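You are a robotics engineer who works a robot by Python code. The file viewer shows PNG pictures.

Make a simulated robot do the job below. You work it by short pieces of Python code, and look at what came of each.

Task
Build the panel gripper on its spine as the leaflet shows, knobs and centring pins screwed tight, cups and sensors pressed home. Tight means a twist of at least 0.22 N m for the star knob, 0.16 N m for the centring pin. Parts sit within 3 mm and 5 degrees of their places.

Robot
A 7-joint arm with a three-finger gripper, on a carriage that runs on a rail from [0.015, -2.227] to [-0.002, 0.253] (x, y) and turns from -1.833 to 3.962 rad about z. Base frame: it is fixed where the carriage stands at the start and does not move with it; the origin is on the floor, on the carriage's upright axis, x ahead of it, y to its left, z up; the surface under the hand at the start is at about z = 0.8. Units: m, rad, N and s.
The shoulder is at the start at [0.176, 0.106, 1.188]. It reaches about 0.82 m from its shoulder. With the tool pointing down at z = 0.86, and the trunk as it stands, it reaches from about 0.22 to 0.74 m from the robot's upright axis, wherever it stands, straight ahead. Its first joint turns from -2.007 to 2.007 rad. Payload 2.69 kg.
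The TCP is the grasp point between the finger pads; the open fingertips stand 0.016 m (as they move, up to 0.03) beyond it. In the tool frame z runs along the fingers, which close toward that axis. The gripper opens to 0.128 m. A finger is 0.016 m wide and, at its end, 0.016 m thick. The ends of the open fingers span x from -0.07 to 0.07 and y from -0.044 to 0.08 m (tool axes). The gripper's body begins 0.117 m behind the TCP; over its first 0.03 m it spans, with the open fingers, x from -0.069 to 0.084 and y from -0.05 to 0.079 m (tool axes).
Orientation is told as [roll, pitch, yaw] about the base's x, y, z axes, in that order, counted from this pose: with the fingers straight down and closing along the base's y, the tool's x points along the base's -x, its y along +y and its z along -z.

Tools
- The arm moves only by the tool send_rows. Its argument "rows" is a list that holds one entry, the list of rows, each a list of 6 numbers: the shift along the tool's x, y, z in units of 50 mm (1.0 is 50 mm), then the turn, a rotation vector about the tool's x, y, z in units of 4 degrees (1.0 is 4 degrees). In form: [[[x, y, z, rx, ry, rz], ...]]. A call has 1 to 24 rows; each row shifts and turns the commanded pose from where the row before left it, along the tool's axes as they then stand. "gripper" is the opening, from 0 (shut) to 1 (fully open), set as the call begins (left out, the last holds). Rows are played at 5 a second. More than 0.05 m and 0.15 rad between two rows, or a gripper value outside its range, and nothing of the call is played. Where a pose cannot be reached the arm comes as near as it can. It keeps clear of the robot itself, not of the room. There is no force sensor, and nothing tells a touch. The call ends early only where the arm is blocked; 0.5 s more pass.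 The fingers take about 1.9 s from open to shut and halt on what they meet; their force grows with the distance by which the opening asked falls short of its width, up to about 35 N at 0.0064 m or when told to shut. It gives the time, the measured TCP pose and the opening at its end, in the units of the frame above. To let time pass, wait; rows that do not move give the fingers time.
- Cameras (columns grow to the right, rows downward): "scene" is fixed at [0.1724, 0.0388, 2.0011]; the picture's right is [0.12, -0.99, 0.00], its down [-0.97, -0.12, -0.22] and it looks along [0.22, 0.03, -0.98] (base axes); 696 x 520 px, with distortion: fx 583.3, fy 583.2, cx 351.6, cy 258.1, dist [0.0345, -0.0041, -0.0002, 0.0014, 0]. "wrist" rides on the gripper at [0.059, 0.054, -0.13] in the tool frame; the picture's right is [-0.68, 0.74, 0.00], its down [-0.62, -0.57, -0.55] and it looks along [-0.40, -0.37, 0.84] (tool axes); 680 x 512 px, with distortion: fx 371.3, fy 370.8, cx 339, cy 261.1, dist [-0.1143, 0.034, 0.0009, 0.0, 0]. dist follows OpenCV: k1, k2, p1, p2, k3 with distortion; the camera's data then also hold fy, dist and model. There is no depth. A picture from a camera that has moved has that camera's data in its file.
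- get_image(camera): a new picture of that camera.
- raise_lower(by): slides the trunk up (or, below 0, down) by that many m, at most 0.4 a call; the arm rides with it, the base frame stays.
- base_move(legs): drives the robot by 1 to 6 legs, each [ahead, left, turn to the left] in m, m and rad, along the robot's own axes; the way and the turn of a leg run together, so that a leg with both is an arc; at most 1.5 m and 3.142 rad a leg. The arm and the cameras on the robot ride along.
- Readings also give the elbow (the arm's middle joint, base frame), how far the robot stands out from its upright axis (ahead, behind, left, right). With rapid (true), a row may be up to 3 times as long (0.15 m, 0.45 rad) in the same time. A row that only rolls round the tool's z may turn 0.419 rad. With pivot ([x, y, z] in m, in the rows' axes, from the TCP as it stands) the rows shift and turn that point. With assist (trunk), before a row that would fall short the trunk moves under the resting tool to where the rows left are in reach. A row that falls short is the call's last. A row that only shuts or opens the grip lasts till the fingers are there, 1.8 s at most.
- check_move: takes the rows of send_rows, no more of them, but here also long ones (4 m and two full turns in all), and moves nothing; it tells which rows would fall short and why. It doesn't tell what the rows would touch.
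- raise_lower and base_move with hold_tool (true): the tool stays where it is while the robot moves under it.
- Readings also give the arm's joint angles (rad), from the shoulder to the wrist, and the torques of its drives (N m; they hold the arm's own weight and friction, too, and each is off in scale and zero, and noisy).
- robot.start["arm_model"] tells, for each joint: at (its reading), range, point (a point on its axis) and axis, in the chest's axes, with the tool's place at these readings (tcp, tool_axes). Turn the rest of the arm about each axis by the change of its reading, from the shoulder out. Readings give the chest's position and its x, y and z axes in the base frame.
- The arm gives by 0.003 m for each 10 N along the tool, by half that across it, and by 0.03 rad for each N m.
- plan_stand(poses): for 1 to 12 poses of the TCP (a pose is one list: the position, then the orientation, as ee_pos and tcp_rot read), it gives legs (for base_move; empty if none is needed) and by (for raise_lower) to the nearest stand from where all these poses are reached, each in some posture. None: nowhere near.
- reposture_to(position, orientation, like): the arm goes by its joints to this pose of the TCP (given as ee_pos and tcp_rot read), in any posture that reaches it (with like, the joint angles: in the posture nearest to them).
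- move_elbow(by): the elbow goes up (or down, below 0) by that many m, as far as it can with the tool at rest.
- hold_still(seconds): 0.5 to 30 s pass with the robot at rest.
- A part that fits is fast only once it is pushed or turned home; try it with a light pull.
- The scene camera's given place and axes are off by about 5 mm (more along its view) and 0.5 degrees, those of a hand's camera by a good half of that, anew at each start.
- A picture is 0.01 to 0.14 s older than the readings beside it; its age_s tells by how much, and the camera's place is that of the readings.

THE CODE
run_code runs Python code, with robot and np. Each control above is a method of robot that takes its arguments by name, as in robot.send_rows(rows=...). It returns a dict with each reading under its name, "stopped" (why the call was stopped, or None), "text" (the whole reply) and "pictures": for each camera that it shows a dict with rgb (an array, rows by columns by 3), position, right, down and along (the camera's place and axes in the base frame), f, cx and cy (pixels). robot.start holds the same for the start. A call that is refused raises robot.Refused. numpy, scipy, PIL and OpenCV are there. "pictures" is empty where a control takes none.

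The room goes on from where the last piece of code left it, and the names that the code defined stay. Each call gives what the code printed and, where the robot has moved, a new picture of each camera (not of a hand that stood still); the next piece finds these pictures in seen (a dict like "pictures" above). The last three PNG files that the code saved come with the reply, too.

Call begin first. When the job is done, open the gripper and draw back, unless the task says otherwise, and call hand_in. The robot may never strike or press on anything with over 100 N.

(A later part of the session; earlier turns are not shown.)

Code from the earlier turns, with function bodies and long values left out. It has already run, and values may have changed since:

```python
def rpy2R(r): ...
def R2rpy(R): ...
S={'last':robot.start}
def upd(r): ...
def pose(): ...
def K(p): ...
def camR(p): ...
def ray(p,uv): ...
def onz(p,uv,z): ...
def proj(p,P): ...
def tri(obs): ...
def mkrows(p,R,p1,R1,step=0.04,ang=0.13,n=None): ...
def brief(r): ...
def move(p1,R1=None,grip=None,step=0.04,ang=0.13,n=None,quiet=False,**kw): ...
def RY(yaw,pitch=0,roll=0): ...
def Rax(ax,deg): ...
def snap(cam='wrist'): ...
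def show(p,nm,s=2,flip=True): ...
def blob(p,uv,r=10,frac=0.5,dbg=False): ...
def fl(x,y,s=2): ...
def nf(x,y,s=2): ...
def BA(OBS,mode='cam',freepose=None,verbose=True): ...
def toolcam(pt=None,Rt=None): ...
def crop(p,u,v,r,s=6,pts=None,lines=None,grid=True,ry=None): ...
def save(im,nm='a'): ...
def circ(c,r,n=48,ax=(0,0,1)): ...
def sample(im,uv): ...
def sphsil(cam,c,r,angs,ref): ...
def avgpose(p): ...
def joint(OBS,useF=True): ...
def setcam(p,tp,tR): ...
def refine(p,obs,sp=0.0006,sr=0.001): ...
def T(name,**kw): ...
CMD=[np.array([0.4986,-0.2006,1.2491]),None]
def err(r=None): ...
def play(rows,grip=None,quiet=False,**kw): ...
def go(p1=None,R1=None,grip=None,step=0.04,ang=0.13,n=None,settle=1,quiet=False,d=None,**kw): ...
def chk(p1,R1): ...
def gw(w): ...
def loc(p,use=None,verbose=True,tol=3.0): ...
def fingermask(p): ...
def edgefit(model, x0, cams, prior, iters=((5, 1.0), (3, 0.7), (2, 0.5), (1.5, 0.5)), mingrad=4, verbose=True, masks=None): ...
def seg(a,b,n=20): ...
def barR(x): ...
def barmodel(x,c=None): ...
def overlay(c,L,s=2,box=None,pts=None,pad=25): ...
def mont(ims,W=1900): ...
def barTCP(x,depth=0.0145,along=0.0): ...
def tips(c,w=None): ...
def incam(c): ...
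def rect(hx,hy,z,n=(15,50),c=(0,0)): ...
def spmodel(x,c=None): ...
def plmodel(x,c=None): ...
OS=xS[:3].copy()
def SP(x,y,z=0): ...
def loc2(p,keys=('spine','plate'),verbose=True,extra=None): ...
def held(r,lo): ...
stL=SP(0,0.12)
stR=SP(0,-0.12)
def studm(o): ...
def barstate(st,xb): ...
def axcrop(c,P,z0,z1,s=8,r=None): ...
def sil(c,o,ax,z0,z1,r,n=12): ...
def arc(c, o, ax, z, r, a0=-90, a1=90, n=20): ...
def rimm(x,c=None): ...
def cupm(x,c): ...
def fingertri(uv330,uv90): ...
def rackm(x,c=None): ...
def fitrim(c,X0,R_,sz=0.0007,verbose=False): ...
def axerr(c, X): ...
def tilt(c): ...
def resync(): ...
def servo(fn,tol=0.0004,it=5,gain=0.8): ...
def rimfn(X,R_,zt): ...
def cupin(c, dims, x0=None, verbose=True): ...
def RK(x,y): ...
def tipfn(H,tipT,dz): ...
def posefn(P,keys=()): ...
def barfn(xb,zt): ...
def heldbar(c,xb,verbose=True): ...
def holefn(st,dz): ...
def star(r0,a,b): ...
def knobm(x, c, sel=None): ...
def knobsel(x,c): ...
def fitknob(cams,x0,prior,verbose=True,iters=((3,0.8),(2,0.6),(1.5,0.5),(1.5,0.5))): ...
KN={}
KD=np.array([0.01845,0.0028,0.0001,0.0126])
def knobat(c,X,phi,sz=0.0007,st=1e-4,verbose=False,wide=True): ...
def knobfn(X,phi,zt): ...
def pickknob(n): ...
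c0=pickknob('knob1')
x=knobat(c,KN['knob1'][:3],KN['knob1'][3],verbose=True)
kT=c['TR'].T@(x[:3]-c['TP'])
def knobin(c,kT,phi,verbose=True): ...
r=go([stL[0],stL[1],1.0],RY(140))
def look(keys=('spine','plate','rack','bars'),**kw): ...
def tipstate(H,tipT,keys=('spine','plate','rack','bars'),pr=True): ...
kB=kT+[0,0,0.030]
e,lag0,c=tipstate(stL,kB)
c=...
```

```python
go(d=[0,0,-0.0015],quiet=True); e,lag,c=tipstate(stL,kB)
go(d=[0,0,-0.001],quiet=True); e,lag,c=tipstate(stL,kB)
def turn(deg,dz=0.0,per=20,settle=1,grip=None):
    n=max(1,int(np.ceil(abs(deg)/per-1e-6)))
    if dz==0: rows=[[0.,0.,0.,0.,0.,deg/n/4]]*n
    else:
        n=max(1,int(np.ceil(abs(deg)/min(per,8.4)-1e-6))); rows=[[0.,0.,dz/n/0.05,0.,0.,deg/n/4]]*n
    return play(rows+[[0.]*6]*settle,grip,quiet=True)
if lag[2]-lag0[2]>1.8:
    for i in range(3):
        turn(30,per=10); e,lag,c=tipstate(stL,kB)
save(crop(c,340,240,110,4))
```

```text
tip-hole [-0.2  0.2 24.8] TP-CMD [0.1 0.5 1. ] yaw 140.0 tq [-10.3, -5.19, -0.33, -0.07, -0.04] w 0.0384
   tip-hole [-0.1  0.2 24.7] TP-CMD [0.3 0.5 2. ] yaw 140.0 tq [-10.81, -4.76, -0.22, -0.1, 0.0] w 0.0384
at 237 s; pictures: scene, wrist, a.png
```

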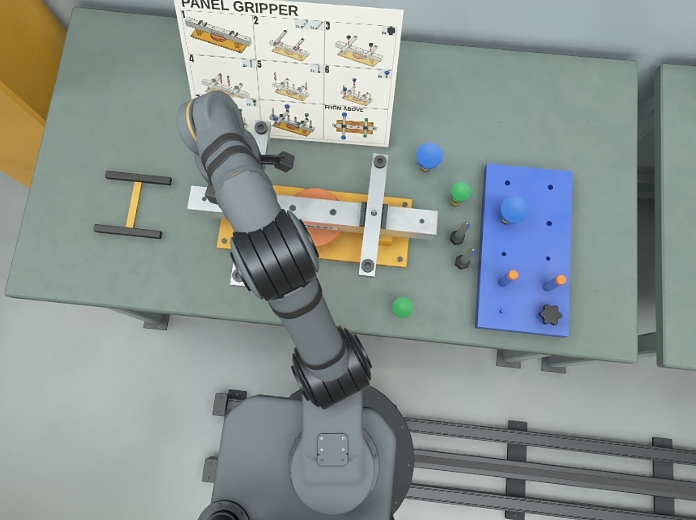

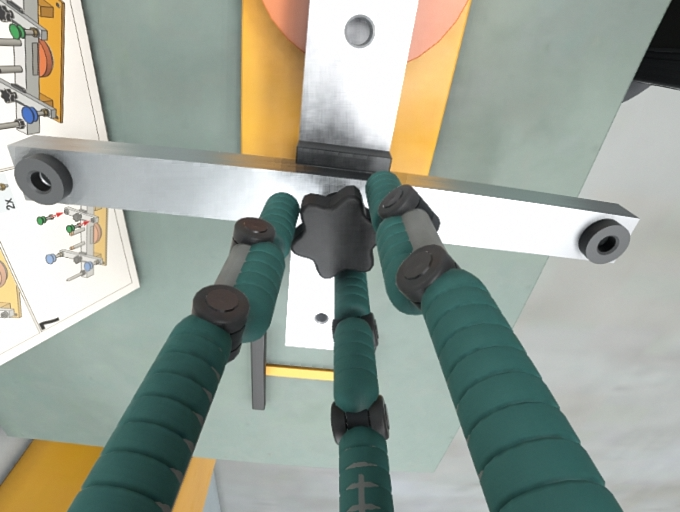

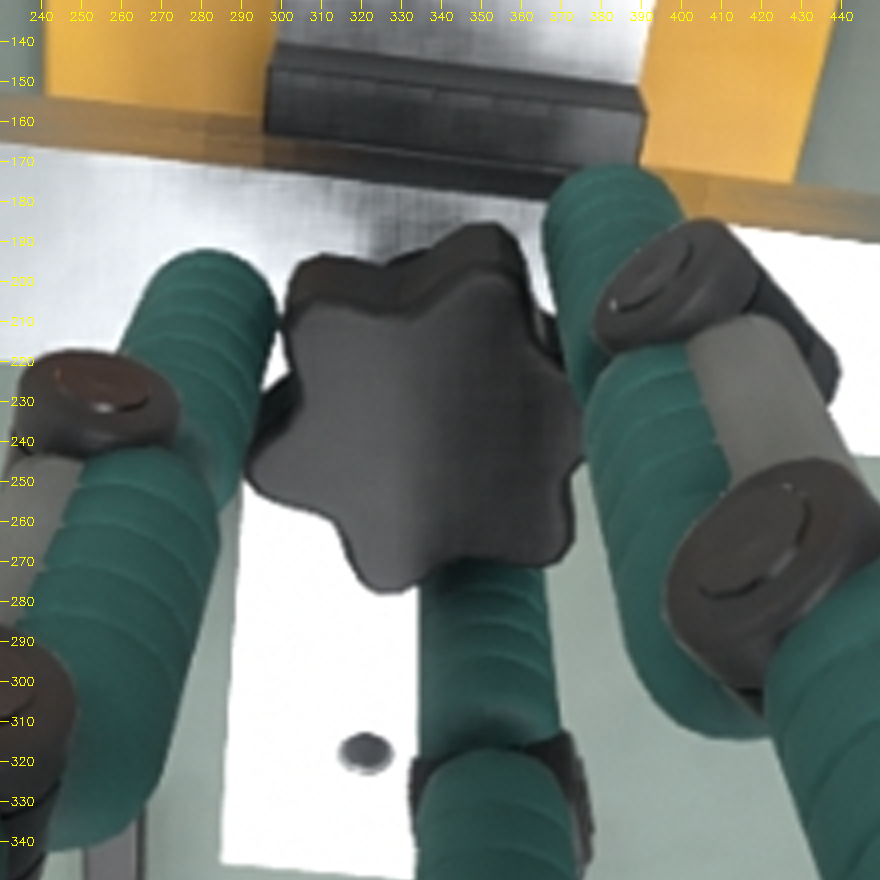

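```python
go(d=[0,0,-0.001],quiet=True); e,lag,c=tipstate(stL,kB)
for i in range(7):
    turn(45,per=15); e,lag,c=tipstate(stL,kB)
    if abs(S['last']['joint torques'][6])>0.25: break
print(S['last']['joint angles'])
save(crop(c,340,240,110,4))
```

```text
tip-hole [-0.2  0.2 24.7] TP-CMD [0.2 0.5 3. ] yaw 140.0 tq [-9.57, -3.79, -0.43, -0.22, -0.02] w 0.0384
   tip-hole [ 0.1  0.1 24.6] TP-CMD [0.  0.4 2.8] yaw 95.1 tq [-9.09, -4.05, 0.06, -0.16, 0.02] w 0.0384
   tip-hole [ 0.3 -0.2 24.7] TP-CMD [0.1 0.4 2.9] yaw 50.0 tq [-10.04, -4.65, -0.15, -0.26, 0.01] w 0.0384
   tip-hole [ 0.2 -0.4 24.4] TP-CMD [0.  0.6 2.6] yaw 5.1 tq [-9.32, -4.0, -0.4, -0.28, 0.02] w 0.0384
   tip-hole [ 0.1 -0.7 24. ] TP-CMD [0.2 0.5 2.2] yaw -40.2 tq [-9.98, -4.84, -0.08, -0.05, 0.01] w 0.0384
   tip-hole [-0.4 -0.8 23.4] TP-CMD [0.3 0.4 1.7] yaw -85.3 tq [-9.93, -4.98, -0.07, -0.01, -0.07] w 0.0384
   tip-hole [-0.6 -0.3 23.1] TP-CMD [0.2 0.4 1.3] yaw -130.1 tq [-10.19, -3.79, -0.27, 0.38, 0.02] w 0.0384
   tip-hole [-0.3  0.1 23.9] TP-CMD [0.5 0.6 2.1] yaw -175.0 tq [-9.14, -3.92, -0.28, 0.48, 0.0] w 0.0384
[-0.853, 0.576, 0.389, 1.606, -0.384, 1.353, 2.95]
at 244 s; pictures: scene, wrist, a.png
```

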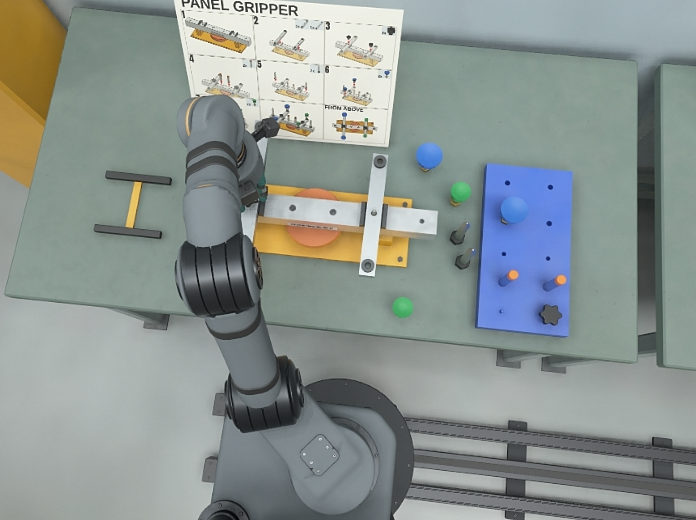

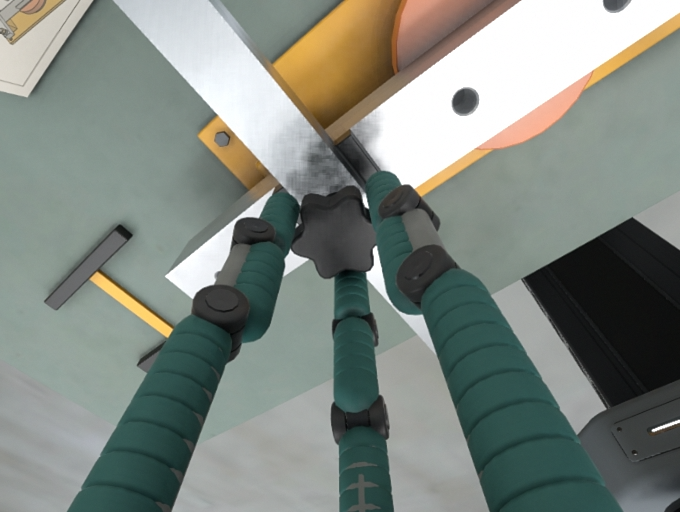

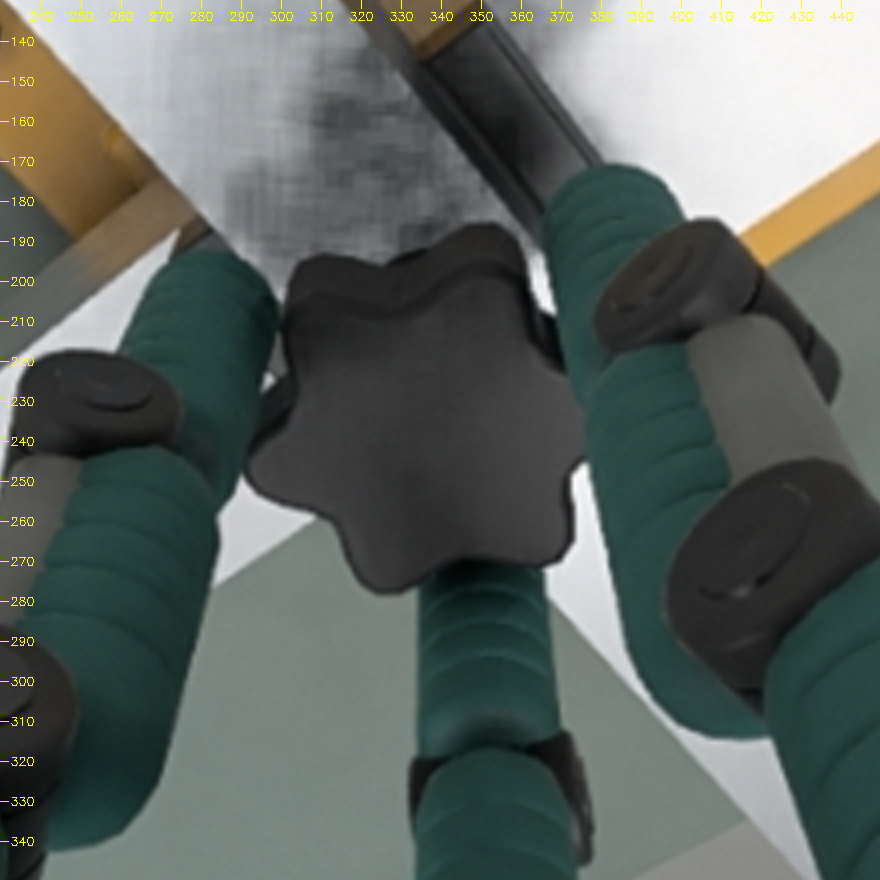

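```python
go(d=[0,0,0.004],step=0.002,quiet=True); e,lag,c=tipstate(stL,kB)
go(d=[0,0,-0.002],step=0.002,quiet=True); e,lag,c=tipstate(stL,kB)
go(grip=gw(0.05),settle=2,quiet=True); e,lag,c=tipstate(stL,kB)
turn(-300,per=22); e,lag,c=tipstate(stL,kB); print(S['last']['joint angles'])
c=servo(tipfn(stL,kB,0.0235),tol=0.0005,gain=0.7,it=4)
r=go(grip=gw(0.037),settle=3); e,lag,c=tipstate(stL,kB)
save(crop(c,340,240,110,4))
```

```text
   tip-hole [-0.3  0.1 23.9] TP-CMD [ 0.5  0.6 -1.9] yaw -175.1 tq [-12.68, -5.8, -0.08, 0.48, -0.02] w 0.0384
   tip-hole [-0.3  0.1 23.7] TP-CMD [ 0.5  0.6 -0.1] yaw -175.1 tq [-11.2, -4.34, -0.42, 0.35, -0.01] w 0.0384
   tip-hole [-1.1 -1.2 24. ] TP-CMD [-0.3 -0.7  0.2] yaw -175.1 tq [-11.24, -5.87, -0.1, -0.3, -0.03] w 0.0504
   tip-hole [-0.6 -0.4 24.7] TP-CMD [-0.3 -0.1  0.9] yaw 125.2 tq [-10.83, -5.85, -0.05, -0.21, 0.03] w 0.0504
[-0.147, -0.428, 0.363, 1.644, -0.38, 1.342, -1.99]
   servo [ 0.59  0.4  -1.18] tilt mrad [-1.1 -2.8]
   servo [ 0.3   0.17 -0.92] tilt mrad [-1.6 -1.4]
t 251.5 pos [0.518  0.2663 0.968 ] rpy [  0.2   0.  124.8] grip 0.0386 err mm [-0.1  1.1  2.6] mrad [-2.  2. -3.] q [-0.148, -0.424, 0.363, 1.644, -0.379, 1.344, -1.984]
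   tip-hole [-0.3  0.  24.4] TP-CMD [-0.5 -0.   1.5] yaw 124.8 tq [-11.06, -5.41, -0.18, -0.2, -0.03] w 0.0386
at 252 s; pictures: scene, wrist, a.png
```

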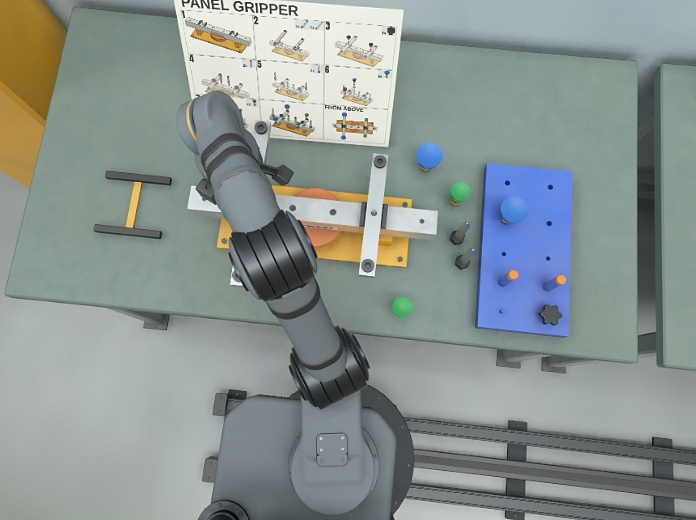

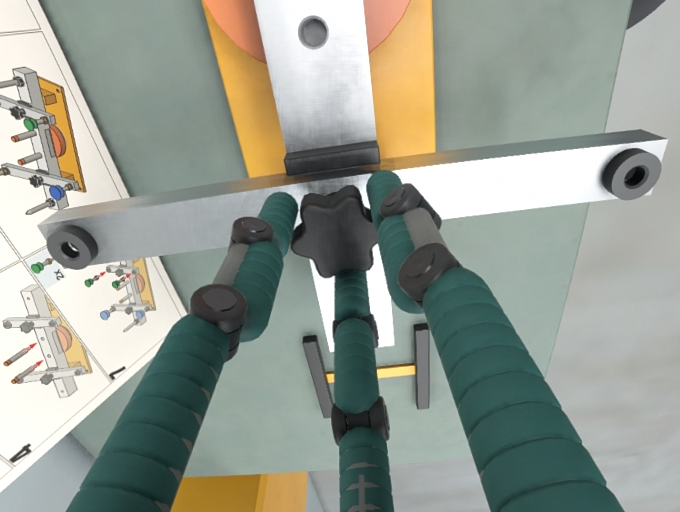

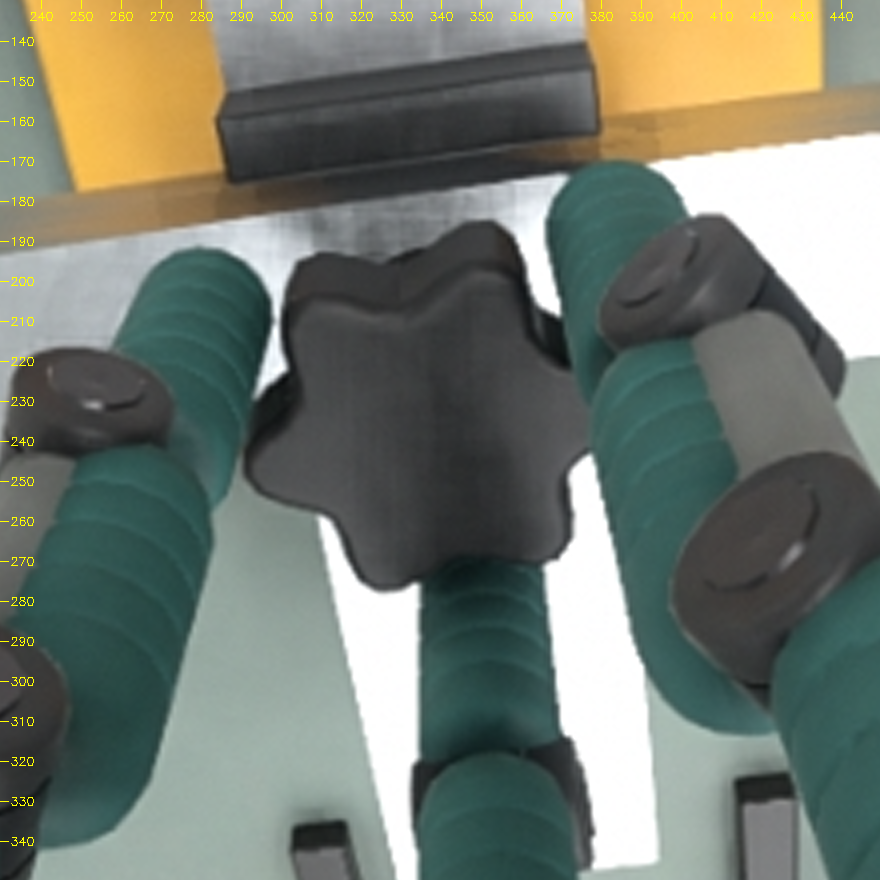

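```python
def tq7(): return S['last']['joint torques'][6]
def tq7avg(n=4):
    v=[tq7()]
    for i in range(n-1): upd(robot.hold_still(seconds=0.5)); v.append(tq7())
    return np.mean(v)
def stroke(total,stepdeg,thr,pitch=0.00125):
    done=0; log=[]
    while done<total-1e-6:
        turn(stepdeg,dz=pitch*stepdeg/360 if stepdeg<=8.4 else 0,per=15); done+=stepdeg; log.append(tq7())
        if stepdeg>8.4 and done%60==0: go(d=[0,0,-pitch/6],quiet=True,settle=0)
        if abs(tq7())>thr: break
    print('turned',done,'tq7',log,'q7',S['last']['joint angles'][6]); return done,abs(tq7())>thr
def knobrel(c):
    phi0=np.radians(S['last']['tcp_rot'][2]*180/np.pi+120)
    x=knobat(c,c['TP']+c['TR']@kT,phi0+KSL[0],sz=0.002); KSL[0]=x[3]-phi0
    print('   knob top above spine',round((x[2]-OS[2])*1000,1),'in hand',(c['TR'].T@(x[:3]-c['TP'])*1000).round(1),'slip deg',round(np.degrees(KSL[0]),1)); return x
KSL=[0.0]
def rewind(st,deg,zb,g,op=0.05,tipT=None):
    tipT=kB if tipT is None else tipT
    go(grip=gw(op),settle=2,quiet=True); turn(-deg,per=22)
    c=servo(tipfn(st,tipT,zb),tol=0.0006,gain=0.7,it=4)
    go(grip=gw(g),settle=3,quiet=True); return tipstate(st,tipT)
knobrel(c)
d,hit=stroke(300,30,0.15); e,lag,c=tipstate(stL,kB); knobrel(c)
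if not hit:
    e,lag,c=rewind(stL,300,0.0226,0.037); knobrel(c)
    d,hit=stroke(300,15,0.15); e,lag,c=tipstate(stL,kB); knobrel(c)
```

```text
knob top above spine 53.3 in hand [-0.5 -0.7 10.7] slip deg 0.3
turned 300 tq7 [0.0, 0.03, 0.02, -0.03, -0.05, 0.0, 0.0, 0.02, 0.03, 0.06] q7 2.953
   tip-hole [-0.2  0.1 23.4] TP-CMD [0.2 0.2 1.5] yaw -175.0 tq [-11.63, -5.84, -0.24, -0.59, -0.11] w 0.0388
   knob top above spine 52.8 in hand [-0.4 -0.5 10.2] slip deg 0.4
   servo [-0.22 -0.72  0.18] tilt mrad [ 2.6 -1.1]
   servo [-0.14 -0.26  0.16] tilt mrad [3.  1.5]
   tip-hole [ 0.2  0.1 22.5] TP-CMD [-0.   0.4  0.4] yaw 124.8 tq [-11.02, -5.48, -0.25, -0.21, -0.03] w 0.0389
   knob top above spine 52.4 in hand [-0.7 -0.4  9.7] slip deg 1.0
turned 300 tq7 [0.0, 0.0, -0.01, 0.02, 0.02, 0.01, -0.04, 0.02, -0.08, -0.04, 0.02, 0.0, 0.04, 0.01, 0.0, 0.03, 0.0, 0.0, 0.04, 0.0] q7 2.955
   tip-hole [-0.3  0.1 22.4] TP-CMD [0.5 0.7 1.4] yaw -175.2 tq [-12.8, -6.75, -0.07, -0.55, -0.1] w 0.0389
   knob top above spine 51.7 in hand [-0.6 -0.5 10.4] slip deg 1.5
at 281 s; pictures: scene, wrist
```

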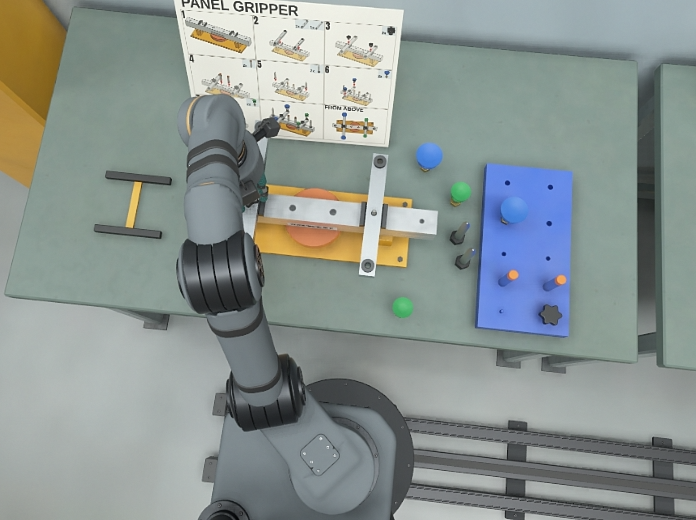

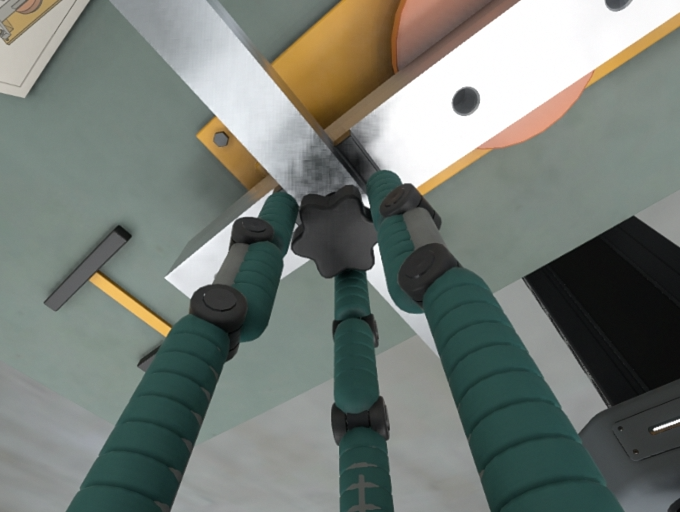

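```python
for k in range(3):
    zb=(c['TP']+c['TR']@kB-stL)[2]-0.0005
    e,lag,c=rewind(stL,300,zb,0.037); knobrel(c)
    d,hit=stroke(300,10,0.14); e,lag,c=tipstate(stL,kB); knobrel(c)
    if hit: break
print(tq7avg())
```

```text
servo [-0.07 -0.01  0.1 ] tilt mrad [-1.5 -2.4]
   tip-hole [ 0.5  0.1 21.9] TP-CMD [0.2 0.4 0.9] yaw 125.1 tq [-11.01, -5.27, -0.06, -0.25, -0.03] w 0.039
   knob top above spine 51.3 in hand [-0.9 -0.2 10.2] slip deg 1.7
turned 300 tq7 [0.02, 0.01, 0.0, 0.02, 0.03, 0.02, 0.0, 0.02, 0.02, 0.03, 0.0, 0.02, 0.04, 0.05, 0.04, 0.04, 0.03, -0.01, 0.0, 0.03, 0.05, 0.01, 0.03, 0.03, 0.0, 0.05, 0.01, -0.01, 0.02, 0.03] q7 2.948
   tip-hole [-0.1  0.2 21.1] TP-CMD [0.5 0.8 1.1] yaw -175.2 tq [-11.36, -5.93, -0.13, -0.17, -0.12] w 0.039
   knob top above spine 50.9 in hand [-0.5 -0.4  9.8] slip deg 2.4
   servo [-0.1  -0.82 -0.6 ] tilt mrad [ 1.4 -0.6]
   servo [-0.11  0.21  0.48] tilt mrad [ 1.8 -0.2]
   tip-hole [ 0.1  0.2 20.1] TP-CMD [-0.   1.1  0.6] yaw 124.9 tq [-10.97, -5.17, -0.64, -0.21, -0.06] w 0.0392
   knob top above spine 50.3 in hand [-0.6 -0.5  9.5] slip deg 2.6
turned 250 tq7 [0.02, 0.02, 0.01, 0.02, 0.03, 0.03, 0.04, 0.01, 0.01, 0.0, 0.04, 0.03, 0.03, 0.06, 0.03, 0.03, 0.01, 0.03, 0.03, 0.02, 0.01, 0.03, 0.09, 0.13, 0.2] q7 2.122
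   tip-hole [-0.5 -0.2 18.9] TP-CMD [0.1 1.1 0.2] yaw -124.8 tq [-9.99, -5.49, -0.31, -0.26, 0.2] w 0.0392
   knob top above spine 49.1 in hand [-0.4 -0.4  9.3] slip deg 3.0
0.10250000000000001
at 328 s; pictures: scene, wrist
```

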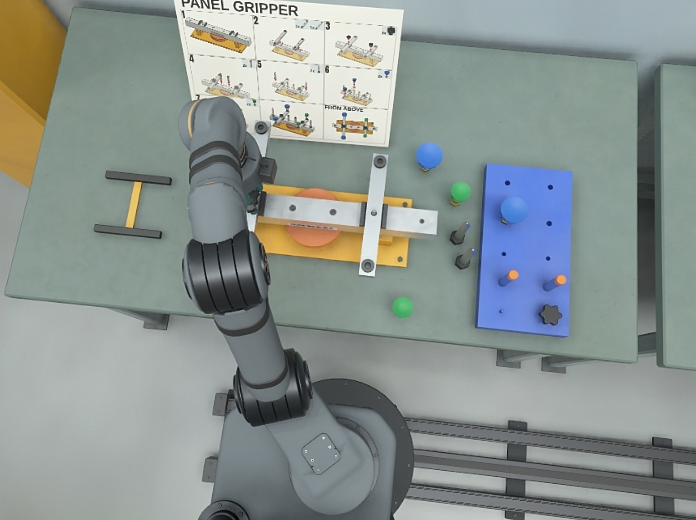

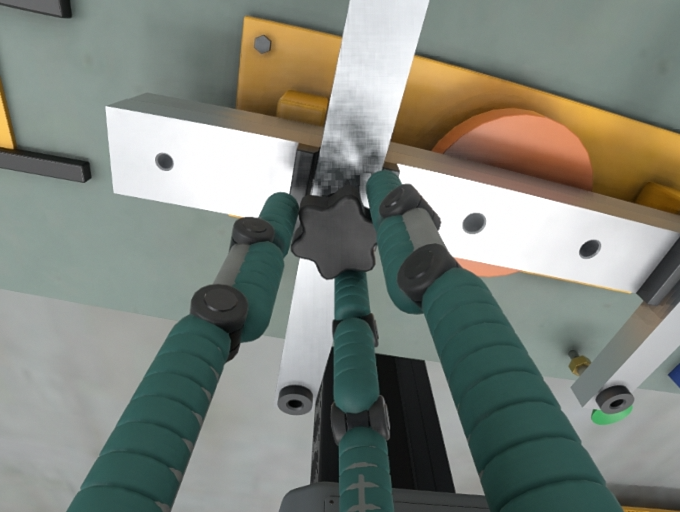

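```python
for i in range(5):
    turn(8,per=8); t1=tq7(); e,lag,c=tipstate(stL,kB); knobrel(c)
    if t1>0.35 or S['last']['joint angles'][6]>2.8: break
```

```text
tip-hole [-0.5 -0.2 18.8] TP-CMD [0.3 1.1 0. ] yaw -132.9 tq [-11.62, -6.06, -0.17, -0.98, 0.14] w 0.0392
   knob top above spine 49.0 in hand [-0.6 -0.6  9.4] slip deg 4.0
   tip-hole [-0.4 -0.1 19. ] TP-CMD [0.5 1.1 0.3] yaw -140.7 tq [-11.33, -6.02, -0.11, -0.48, 0.23] w 0.0392
   knob top above spine 49.5 in hand [-0.5 -0.4  9.1] slip deg 4.9
   tip-hole [-0.  -0.  19.6] TP-CMD [0.9 1.2 0.9] yaw -148.9 tq [-11.54, -6.11, 0.0, -0.3, 0.27] w 0.0392
   knob top above spine 50.5 in hand [-0.2 -0.3  8.8] slip deg 6.8
   tip-hole [-0.4  0.  19.3] TP-CMD [0.2 1.2 0.6] yaw -156.5 tq [-11.58, -5.81, -0.05, -0.29, 0.25] w 0.0392
   knob top above spine 50.4 in hand [ 0.1 -0.1  8.5] slip deg 8.2
   tip-hole [-0.3  0.2 19.3] TP-CMD [0.3 1.3 0.6] yaw -164.4 tq [-11.16, -5.95, 0.07, -0.11, 0.35] w 0.0392
   knob top above spine 50.2 in hand [-0.  -0.1  8.7] slip deg 9.7
at 330 s; pictures: scene, wrist
```

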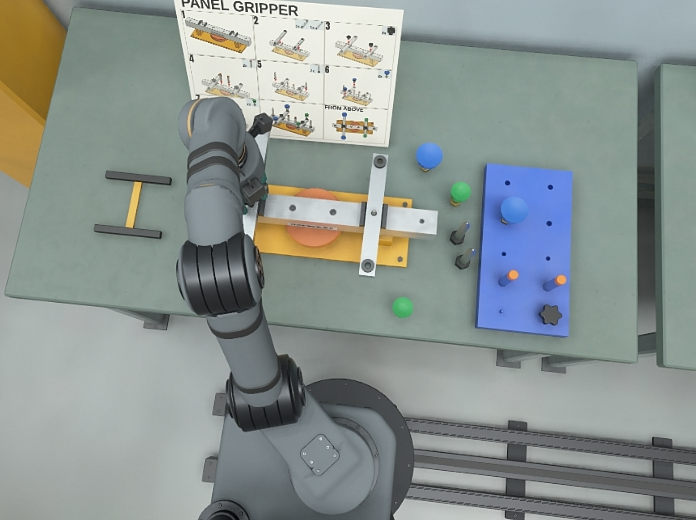

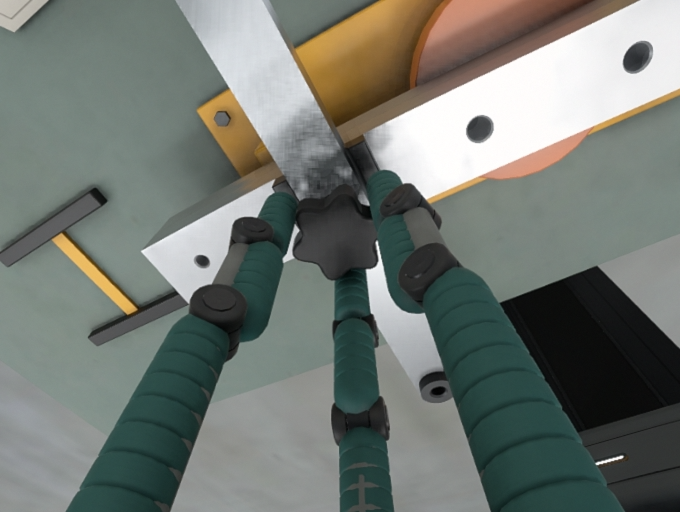

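```python
KSL[0]=0.0
go(grip=gw(0.05),settle=2,quiet=True); print('free',tq7avg(3)); turn(-75,per=22); print('free back',tq7()); turn(5,per=8); print('free fwd',tq7())
c=servo(tipfn(stL,kB,0.0195),tol=0.0006,gain=0.7,it=4)
go(grip=0,settle=3,quiet=True); e,lag,c=tipstate(stL,kB); knobrel(c)
for i in range(4):
    turn(5,per=8); e,lag,c=tipstate(stL,kB); knobrel(c)
    if tq7()>0.38: break
```

```text
free -0.02
free back -0.04
free fwd -0.02
   servo [0.68 0.98 0.32] tilt mrad [ 2.  -1.1]
   servo [-0.34  0.97  0.27] tilt mrad [ 2.8 -1.2]
   servo [0.65 0.15 0.23] tilt mrad [ 1.8 -0.9]
   servo [-0.23  0.05  0.29] tilt mrad [ 3.2 -1.3]
   tip-hole [ 0.  -0.5 19.5] TP-CMD [-0.1 -0.   0.2] yaw -95.1 tq [-11.26, -6.15, 0.5, -0.31, -0.03] w 0.0382
   knob top above spine 49.6 in hand [-0.4 -0.6  9.5] slip deg -0.1
   tip-hole [ 0.  -0.5 19.6] TP-CMD [ 0.  -0.   0.4] yaw -99.4 tq [-11.84, -6.98, 0.65, -0.14, 0.37] w 0.0382
   knob top above spine 49.9 in hand [-0.4 -0.5  9.4] slip deg 0.2
   tip-hole [-0.  -0.4 19.5] TP-CMD [-0.1 -0.1  0.3] yaw -104.3 tq [-12.2, -6.97, 0.55, -0.2, 0.39] w 0.0382
   knob top above spine 49.8 in hand [-0.4 -0.5  9.3] slip deg 0.2
at 339 s; pictures: scene, wrist
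```

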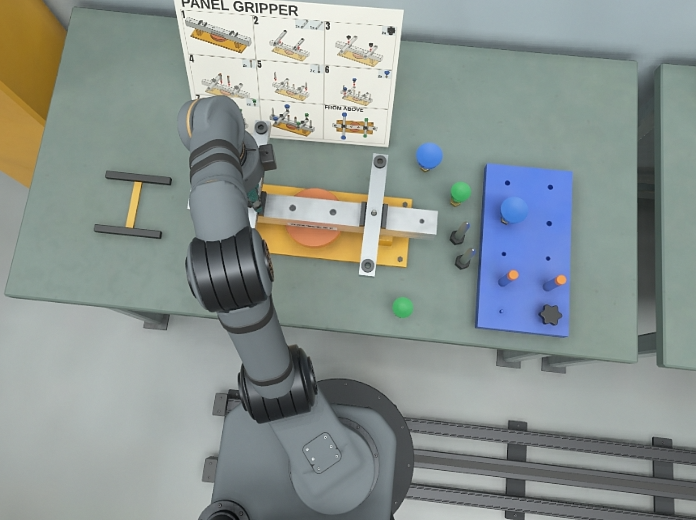

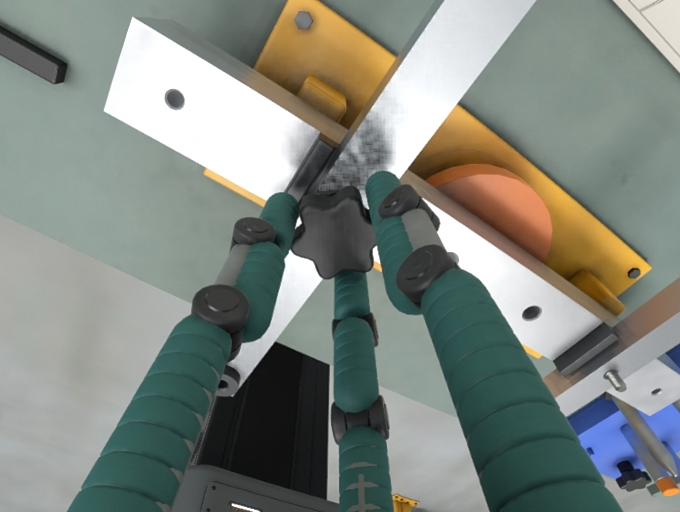

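```python
go(grip=gw(0.052),settle=2,quiet=True); go(d=[0,0,0.06],step=0.015,quiet=True)
go([0.50,0.15,1.04],RY(-30),quiet=True); go([0.385,-0.3,1.03],RY(-30),quiet=True)
c0=pickknob('knob2'); c=look(); x=knobat(c,KN['knob2'][:3],KN['knob2'][3],verbose=True); print(axerr(c,x[:3]))
kT2=c['TR'].T@(x[:3]-c['TP']); print(kT2)
r=go(d=[0,0,0.014],step=0.003); held(r,0.03)
r=go(d=[0,0,0.06],step=0.008); held(r,0.03); c2=look()
save(np.hstack([crop(cc,340,240,80,5) for cc in (c,c2)]))
```

```text
yaw -29.508268818853367
t 347.4 pos [ 0.3734 -0.3392  0.9718] rpy [ -0.1   0.1 -29.4] grip 0.0496 err mm [0.7 1.2 1.8] mrad [-0.  1.  2.] q [0.702, 0.272, 0.309, 1.707, -0.377, 1.33, -0.834]
t 349.0 pos [ 0.3753 -0.3402  0.8997] rpy [ -0.1  -0.1 -29.4] grip 0.0496 err mm [2.6 0.2 2.1] mrad [-2.  0.  2.] q [0.667, 0.321, 0.419, 1.869, -0.269, 0.997, -0.738]
   servo [-2.08 -0.62 -2.18] tilt mrad [-1.5 -1.5]
   servo [-0.72  0.05 -0.32] tilt mrad [-1.9 -1.3]
t 351.0 pos [ 0.3731 -0.3385  0.8711] rpy [ -0.1  -0.1 -29.4] grip 0.0496 err mm [2.1 2.4 1.3] mrad [-2.  0.  2.] q [0.656, 0.339, 0.473, 1.911, -0.236, 0.88, -0.712]
   servo [-0.58 -0.25 -1.  ] tilt mrad [-1.9 -2. ]
   servo [ 0.27 -0.16 -0.93] tilt mrad [-1.  -3.6]
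t 352.3 pos [ 0.3709 -0.3392  0.8723] rpy [ -0.1  -0.1 -29.4] grip 0.0395 err mm [0.2 1.8 3.1] mrad [-2.  0.  2.] q [0.658, 0.34, 0.471, 1.915, -0.234, 0.878, -0.712]
t 353.5 pos [ 0.3709 -0.3392  0.8723] rpy [ -0.1  -0.1 -29.4] grip 0.0383 err mm [0.2 1.8 3.1] mrad [-2.  0.  2.] q [0.658, 0.34, 0.471, 1.915, -0.234, 0.878, -0.712]
loc2 191 dev [-0.   0.2  0.2  0.2 -0.7 -0.6] TP [ 0.3724 -0.3409  0.8715] TP-CMD [1.7 0.1 2.3] rot [-3.4  0.9  2.7]
fit [ 0.3725 -0.3415  0.8607 -1.5628  0.0184  0.0028  0.0001  0.0126  0.      0.    ] sd [0.0001 0.0001 0.0003 0.0041 0.     0.     0.     0.     0.0001 0.0001] n 88 med px 0.2562605941210136
(array([ 0.0001, -0.0006,  0.    ]), np.float64(0.010833204222437347))
[-0.0003 -0.0004  0.0108]
t 354.8 pos [ 0.372  -0.34    0.8837] rpy [ -0.1  -0.1 -29.3] grip 0.0383 err mm [1.3 1.  0.5] mrad [-2.  0.  3.] q [0.663, 0.333, 0.443, 1.899, -0.25, 0.932, -0.728]
t 357.0 pos [ 0.3711 -0.3389  0.9458] rpy [ -0.1  -0.1 -29.4] grip 0.0383 err mm [0.4 2.1 2.6] mrad [-2.  0.  2.] q [0.689, 0.297, 0.337, 1.787, -0.33, 1.192, -0.798]
loc2 192 dev [ 0.   0.5 -0.2  0.2 -0.5 -0.8] TP [ 0.3717 -0.3401  0.9441] TP-CMD [1.1 0.9 0.8] rot [-2.4  1.3  2.2]
at 357 s; pictures: scene, wrist, a.png
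```

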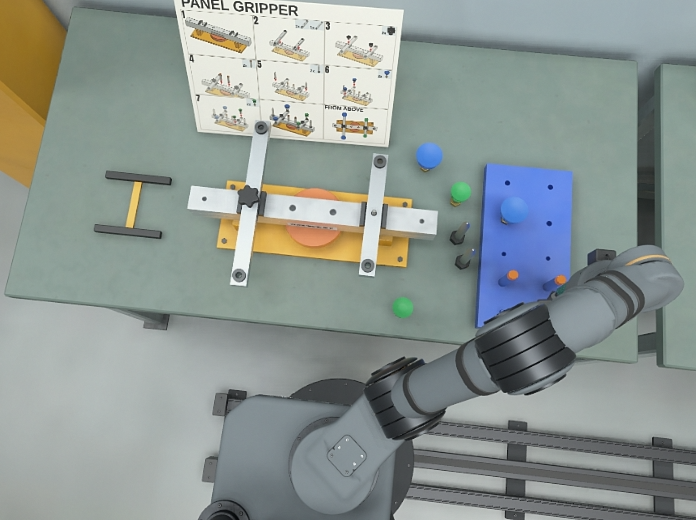

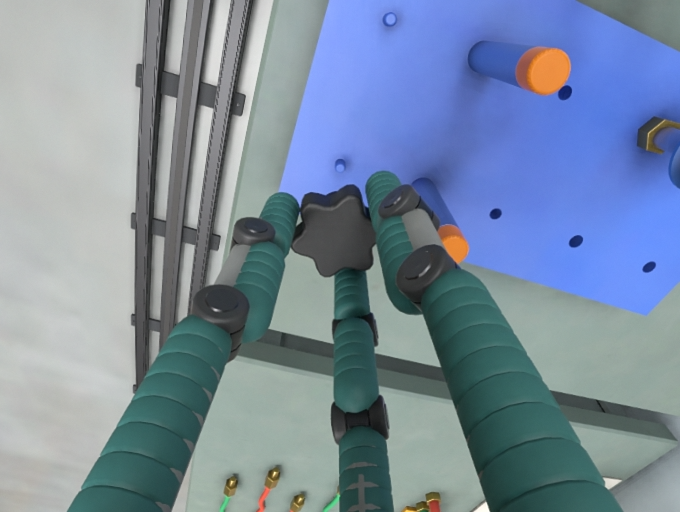

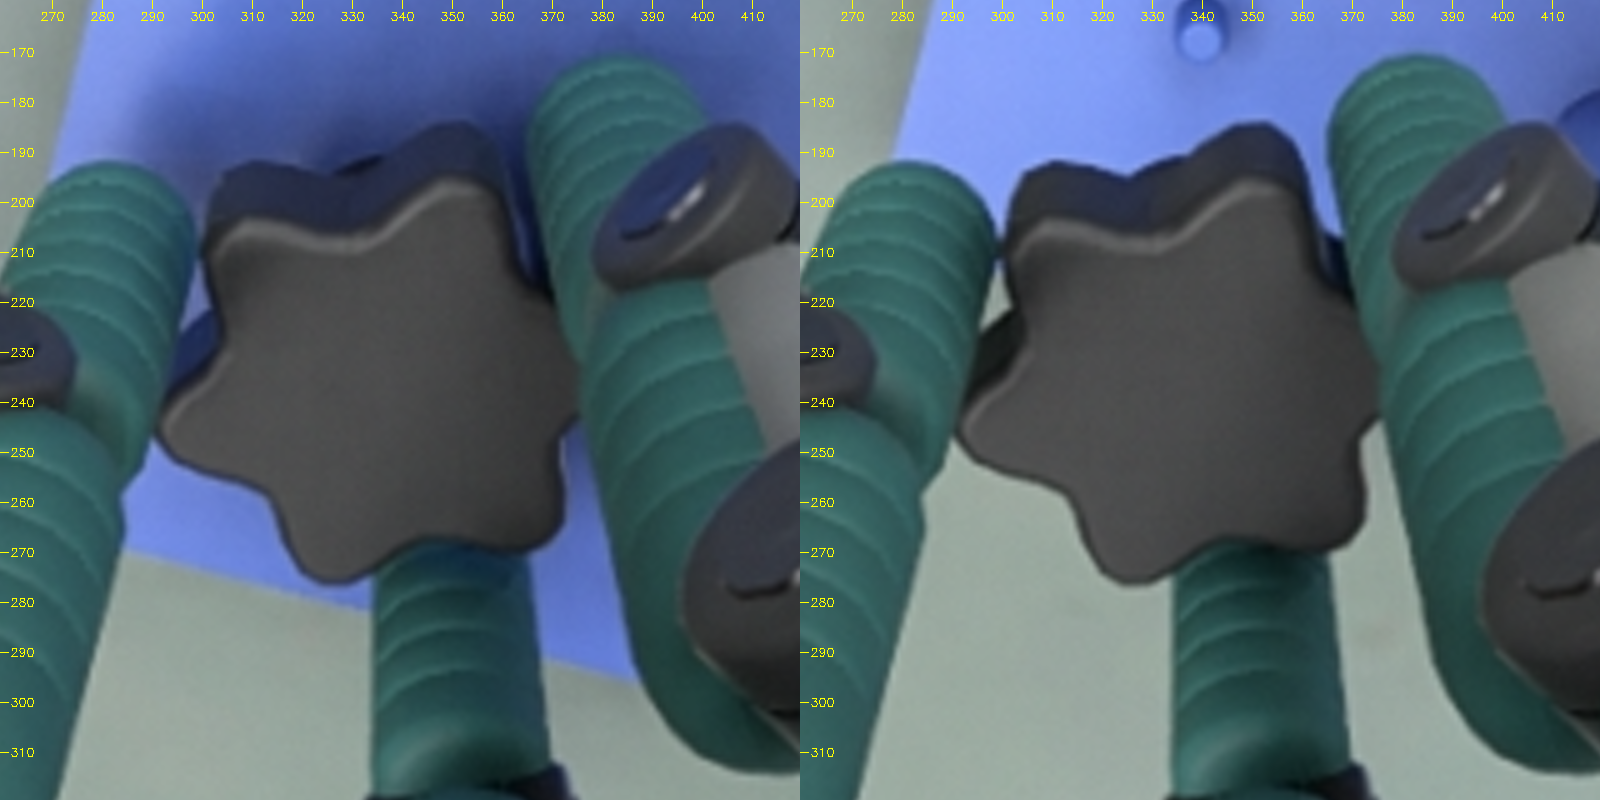

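```python
kT=kT2; kB=kT+[0,0,0.030]
r=go(d=[0,0,0.07],step=0.012,quiet=True); held(r,0.03)
r=go([stR[0],stR[1],1.012],RY(30),step=0.02,quiet=True); held(r,0.03)
r=go([stR[0],stR[1],1.0],RY(120)); held(r,0.03); print([l for l in r['text'].split('\n') if 'allow' in l])
go(stR+[0,0,0.039]-CMD[1]@kB,step=0.008); c=servo(tipfn(stR,kB,0.036),tol=0.0005,gain=0.7)
e,lag0,c=tipstate(stR,kB)
for i in range(10):
    go(d=[0,0,-0.0015],quiet=True); e,lag,c=tipstate(stR,kB)
    if lag[2]-lag0[2]>1.8: break
```

```text
t 366.3 pos [0.5203 0.0266 1.0013] rpy [  0.1   0.1 120.2] grip 0.0383 err mm [0.5 0.9 1.3] mrad [-2.  1.  4.] q [0.342, -0.442, 0.176, 1.77, -0.405, 1.417, -2.403]
["joints allow a turn about the tool's z of: [5.76, -0.698]"]
t 367.3 pos [0.5213 0.0246 0.985 ] rpy [  0.1  -0.1 120.1] grip 0.0383 err mm [ 1.7 -0.6  2.4] mrad [-0.  2.  3.] q [0.347, -0.447, 0.19, 1.826, -0.375, 1.33, -2.37]
   servo [ 0.04  0.41 -4.07] tilt mrad [ 2.4 -0.3]
   servo [-0.07  0.18 -0.85] tilt mrad [ 2.2 -0.1]
   tip-hole [ 0.  -0.2 36.8] TP-CMD [-0.1 -0.5  0.7] yaw 120.1 tq [-9.52, -5.58, -0.04, -0.35, 0.0] w 0.0383
   tip-hole [-0.2 -0.2 35.9] TP-CMD [-0.3 -0.5  1.2] yaw 120.0 tq [-9.22, -5.41, -0.03, -0.34, 0.01] w 0.0383
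   tip-hole [-0.5  0.9 34.7] TP-CMD [-0.6  0.6  1.5] yaw 120.0 tq [-9.39, -5.66, -0.13, -0.26, -0.06] w 0.0383
   tip-hole [-0.3  1.1 32.5] TP-CMD [-0.4  0.8  0.9] yaw 120.0 tq [-9.32, -5.48, -0.06, -0.31, 0.0] w 0.0383
   tip-hole [-0.1  1.  31.1] TP-CMD [-0.2  0.7  0.9] yaw 120.1 tq [-8.9, -5.43, -0.01, -0.37, -0.02] w 0.0383
   tip-hole [-0.   0.9 29.2] TP-CMD [-0.1  0.6  0.5] yaw 120.0 tq [-9.28, -5.32, -0.05, -0.37, 0.02] w 0.0383
   tip-hole [ 0.5  0.8 27.9] TP-CMD [0.5 0.5 0.7] yaw 120.0 tq [-9.09, -6.18, -0.09, -0.42, -0.04] w 0.0383
   tip-hole [ 0.6  0.7 26.7] TP-CMD [0.5 0.4 1.1] yaw 120.1 tq [-8.92, -5.73, -0.08, -0.31, -0.01] w 0.0383
   tip-hole [ 0.   0.4 24.6] TP-CMD [-0.1  0.1  0.4] yaw 120.1 tq [-9.59, -6.45, -0.12, -0.47, 0.01] w 0.0383
   tip-hole [ 0.   0.4 24.6] TP-CMD [-0.1  0.1  1.9] yaw 120.0 tq [-8.34, -6.23, -0.08, -0.73, -0.05] w 0.0383
   tip-hole [ 0.   0.4 24.6] TP-CMD [-0.1  0.1  3.4] yaw 120.0 tq [-7.35, -5.62, -0.06, -0.8, -0.06] w 0.0383
at 373 s; pictures: scene, wrist
```

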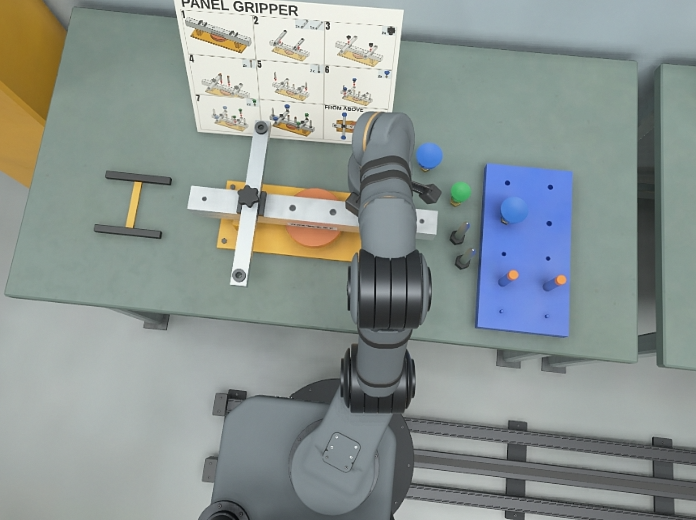

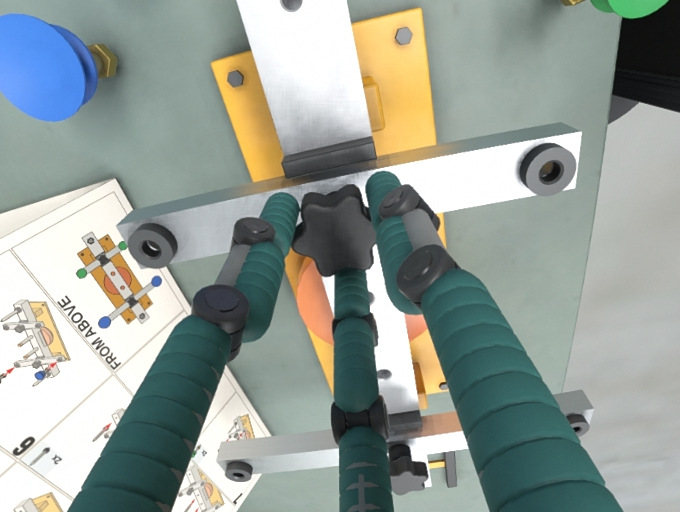

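```python
KSL[0]=0.0; knobrel(c)
for i in range(5):
    turn(60,per=15); e,lag,c=tipstate(stR,kB)
    if abs(tq7())>0.2: raise RuntimeError('torque')
print(S['last']['joint angles'])
z0=e[2]; go(d=[0,0,(lag[2]+1.8)/1000],step=0.002,quiet=True); e,lag,c=tipstate(stR,kB)
if e[2]-z0>0.9: raise RuntimeError('not caught')
go(d=[0,0,-0.002],step=0.002,quiet=True)
for k in range(3):
    zb=(c['TP']+c['TR']@kB-stR)[2]-0.0005
    e,lag,c=rewind(stR,300,zb,0.037); knobrel(c)
    d,hit=stroke(300,30 if k<2 else 15,0.15); e,lag,c=tipstate(stR,kB); knobrel(c)
    if hit: break
```

```text
knob top above spine 54.4 in hand [-0.4 -0.4 11. ] slip deg 0.1
   tip-hole [ 0.3 -0.  24.8] TP-CMD [-0.1  0.1  3.7] yaw 60.3 tq [-7.24, -5.28, 0.0, -0.64, 0.04] w 0.0383
   tip-hole [ 0.3 -0.2 24.4] TP-CMD [0.1 0.5 3.3] yaw 0.0 tq [-7.52, -5.01, 0.03, -0.48, 0.03] w 0.0383
   tip-hole [-0.  -0.5 23.7] TP-CMD [0.3 0.4 2.6] yaw -60.0 tq [-7.92, -4.86, 0.21, -0.08, 0.01] w 0.0383
   tip-hole [-0.5 -0.3 23.3] TP-CMD [0.3 0.1 2.2] yaw -120.0 tq [-8.08, -4.79, -0.26, -0.07, 0.01] w 0.0383
   tip-hole [-0.4  0.3 23.9] TP-CMD [-0.1  0.2  2.8] yaw 180.0 tq [-8.35, -4.96, -0.05, -0.15, -0.01] w 0.0383
[-0.412, 0.672, 0.251, 1.817, -0.353, 1.262, 2.531]
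   tip-hole [-0.4  0.4 23.9] TP-CMD [ 0.1  0.2 -1.8] yaw -179.9 tq [-12.54, -8.0, 0.24, -0.82, -0.11] w 0.0383
   servo [-0.55 -0.82 -0.57] tilt mrad [ 5.6 -1.5]
   servo [-0.68  0.34 -0.55] tilt mrad [ 5.4 -0.5]
   servo [-0.72 -0.57  0.46] tilt mrad [ 5.7 -1. ]
   servo [ 0.4   0.41 -0.66] tilt mrad [ 6.  -0.6]
   tip-hole [-0.4  0.1 23.9] TP-CMD [0.7 0.5 0.7] yaw 120.0 tq [-9.01, -5.48, -0.53, -0.39, -0.05] w 0.0388
   knob top above spine 53.0 in hand [-0.5 -1.2 11.8] slip deg 0.2
turned 300 tq7 [-0.01, 0.05, 0.04, 0.04, 0.04, 0.0, 0.03, 0.01, 0.07, 0.02] q7 2.531
   tip-hole [-0.5  0.5 23.4] TP-CMD [1.2 0.9 1.2] yaw 179.9 tq [-8.77, -4.43, -0.52, 0.01, 0.0] w 0.0388
   knob top above spine 52.8 in hand [-0.2 -0.3 11.4] slip deg 1.3
   servo [ 0.62  0.15 -0.4 ] tilt mrad [3.6 5.8]
   servo [ 0.58  0.18 -0.39] tilt mrad [3.9 6.3]
   servo [-0.54 -0.06  0.8 ] tilt mrad [3.1 6.1]
   tip-hole [ 0.4  0.3 22.2] TP-CMD [0.7 0.6 0.5] yaw 120.4 tq [-9.06, -5.64, -0.09, -0.33, -0.03] w 0.0388
   knob top above spine 52.2 in hand [-0.7 -0.2 10.8] slip deg 1.0
turned 300 tq7 [0.03, 0.03, 0.02, -0.08, -0.11, 0.01, 0.01, 0.02, 0.02, 0.03] q7 2.536
   tip-hole [-0.3  0.5 21.9] TP-CMD [0.6 0.7 1.3] yaw -180.0 tq [-10.85, -6.69, -0.09, -0.58, -0.12] w 0.0388
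   knob top above spine 51.7 in hand [-0.4 -0.3 11. ] slip deg 1.3
   servo [-0.18 -0.02  0.06] tilt mrad [5.4 2.2]
   tip-hole [ 0.1  0.4 21.4] TP-CMD [0.3 0.6 0.7] yaw 120.3 tq [-9.26, -5.48, -0.13, -0.33, -0.05] w 0.039
   knob top above spine 51.1 in hand [-0.4 -0.5 11.1] slip deg 1.5
turned 300 tq7 [0.03, 0.0, 0.0, -0.01, 0.01, 0.03, 0.02, 0.01, 0.0, 0.02, 0.0, 0.0, 0.01, 0.02, 0.01, -0.08, -0.02, 0.0, 0.01, 0.07] q7 2.534
   tip-hole [-0.4  0.4 20.7] TP-CMD [0.5 0.8 1.1] yaw -180.0 tq [-10.81, -5.4, 0.02, 0.0, -0.1] w 0.039
   knob top above spine 50.5 in hand [-0.4 -0.4 11. ] slip deg 1.2
at 434 s; pictures: scene, wrist
```

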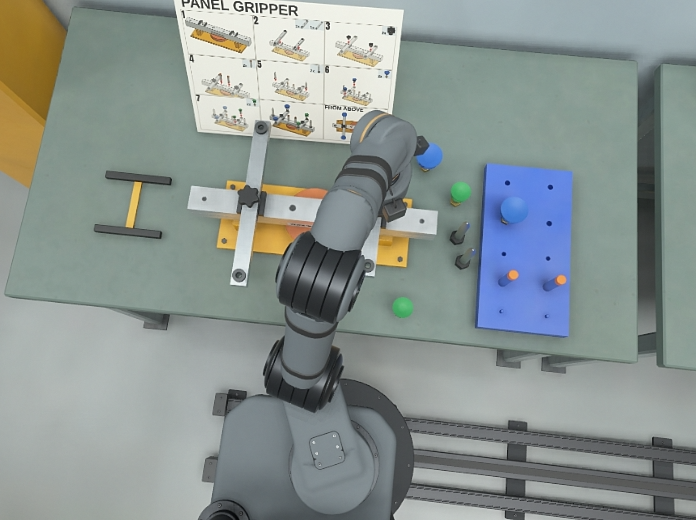

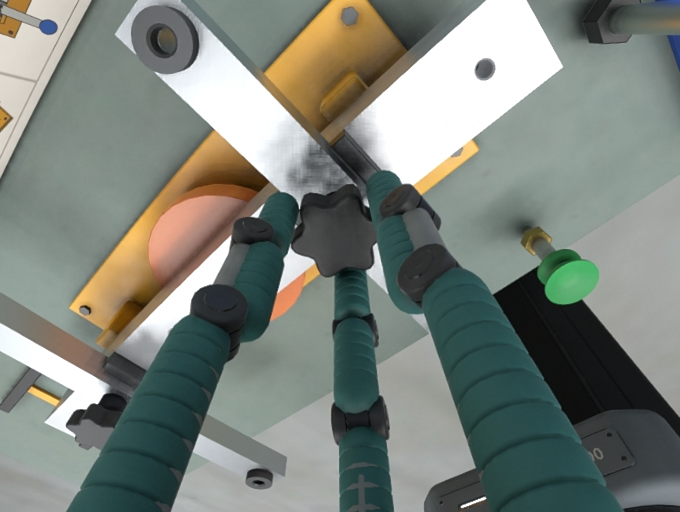

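```python
zb=(c['TP']+c['TR']@kB-stR)[2]-0.0005
e,lag,c=rewind(stR,310,zb,0.0); KSL[0]+=np.radians(-10); knobrel(c); print(S['last']['joint angles'])
d,hit=stroke(328,8,0.36); e,lag,c=tipstate(stR,kB); knobrel(c); print(tq7avg(3))
```

```text
servo [-0.1  -0.24 -1.15] tilt mrad [ 6.2 -0.9]
   servo [-0.3  -0.5   0.28] tilt mrad [5.8 0.1]
   tip-hole [ 0.1  0.4 19.8] TP-CMD [0.5 0.7 1.1] yaw 130.1 tq [-9.37, -5.49, -0.13, -0.31, 0.06] w 0.039
   knob top above spine 50.1 in hand [-0.5 -0.4 10.5] slip deg -9.1
[0.347, -0.45, 0.211, 1.892, -0.337, 1.218, -2.503]
turned 304 tq7 [0.03, 0.01, -0.01, 0.03, 0.03, 0.0, -0.01, 0.0, 0.02, 0.03, 0.05, 0.02, 0.02, 0.01, 0.0, -0.11, -0.01, 0.02, 0.02, 0.0, -0.04, 0.03, 0.02, 0.0, 0.03, 0.01, 0.02, 0.0, 0.04, 0.05, 0.09, 0.1, 0.15, 0.22, 0.25, 0.27, 0.36, 0.39] q7 2.429
   tip-hole [-0.3  0.4 19.2] TP-CMD [0.6 0.8 1.5] yaw -173.4 tq [-12.58, -8.28, -0.26, -0.64, 0.39] w 0.039
   knob top above spine 49.9 in hand [-0.3 -0.3 10.1] slip deg -8.7
0.25333333333333335
at 463 s; pictures: scene, wrist
```

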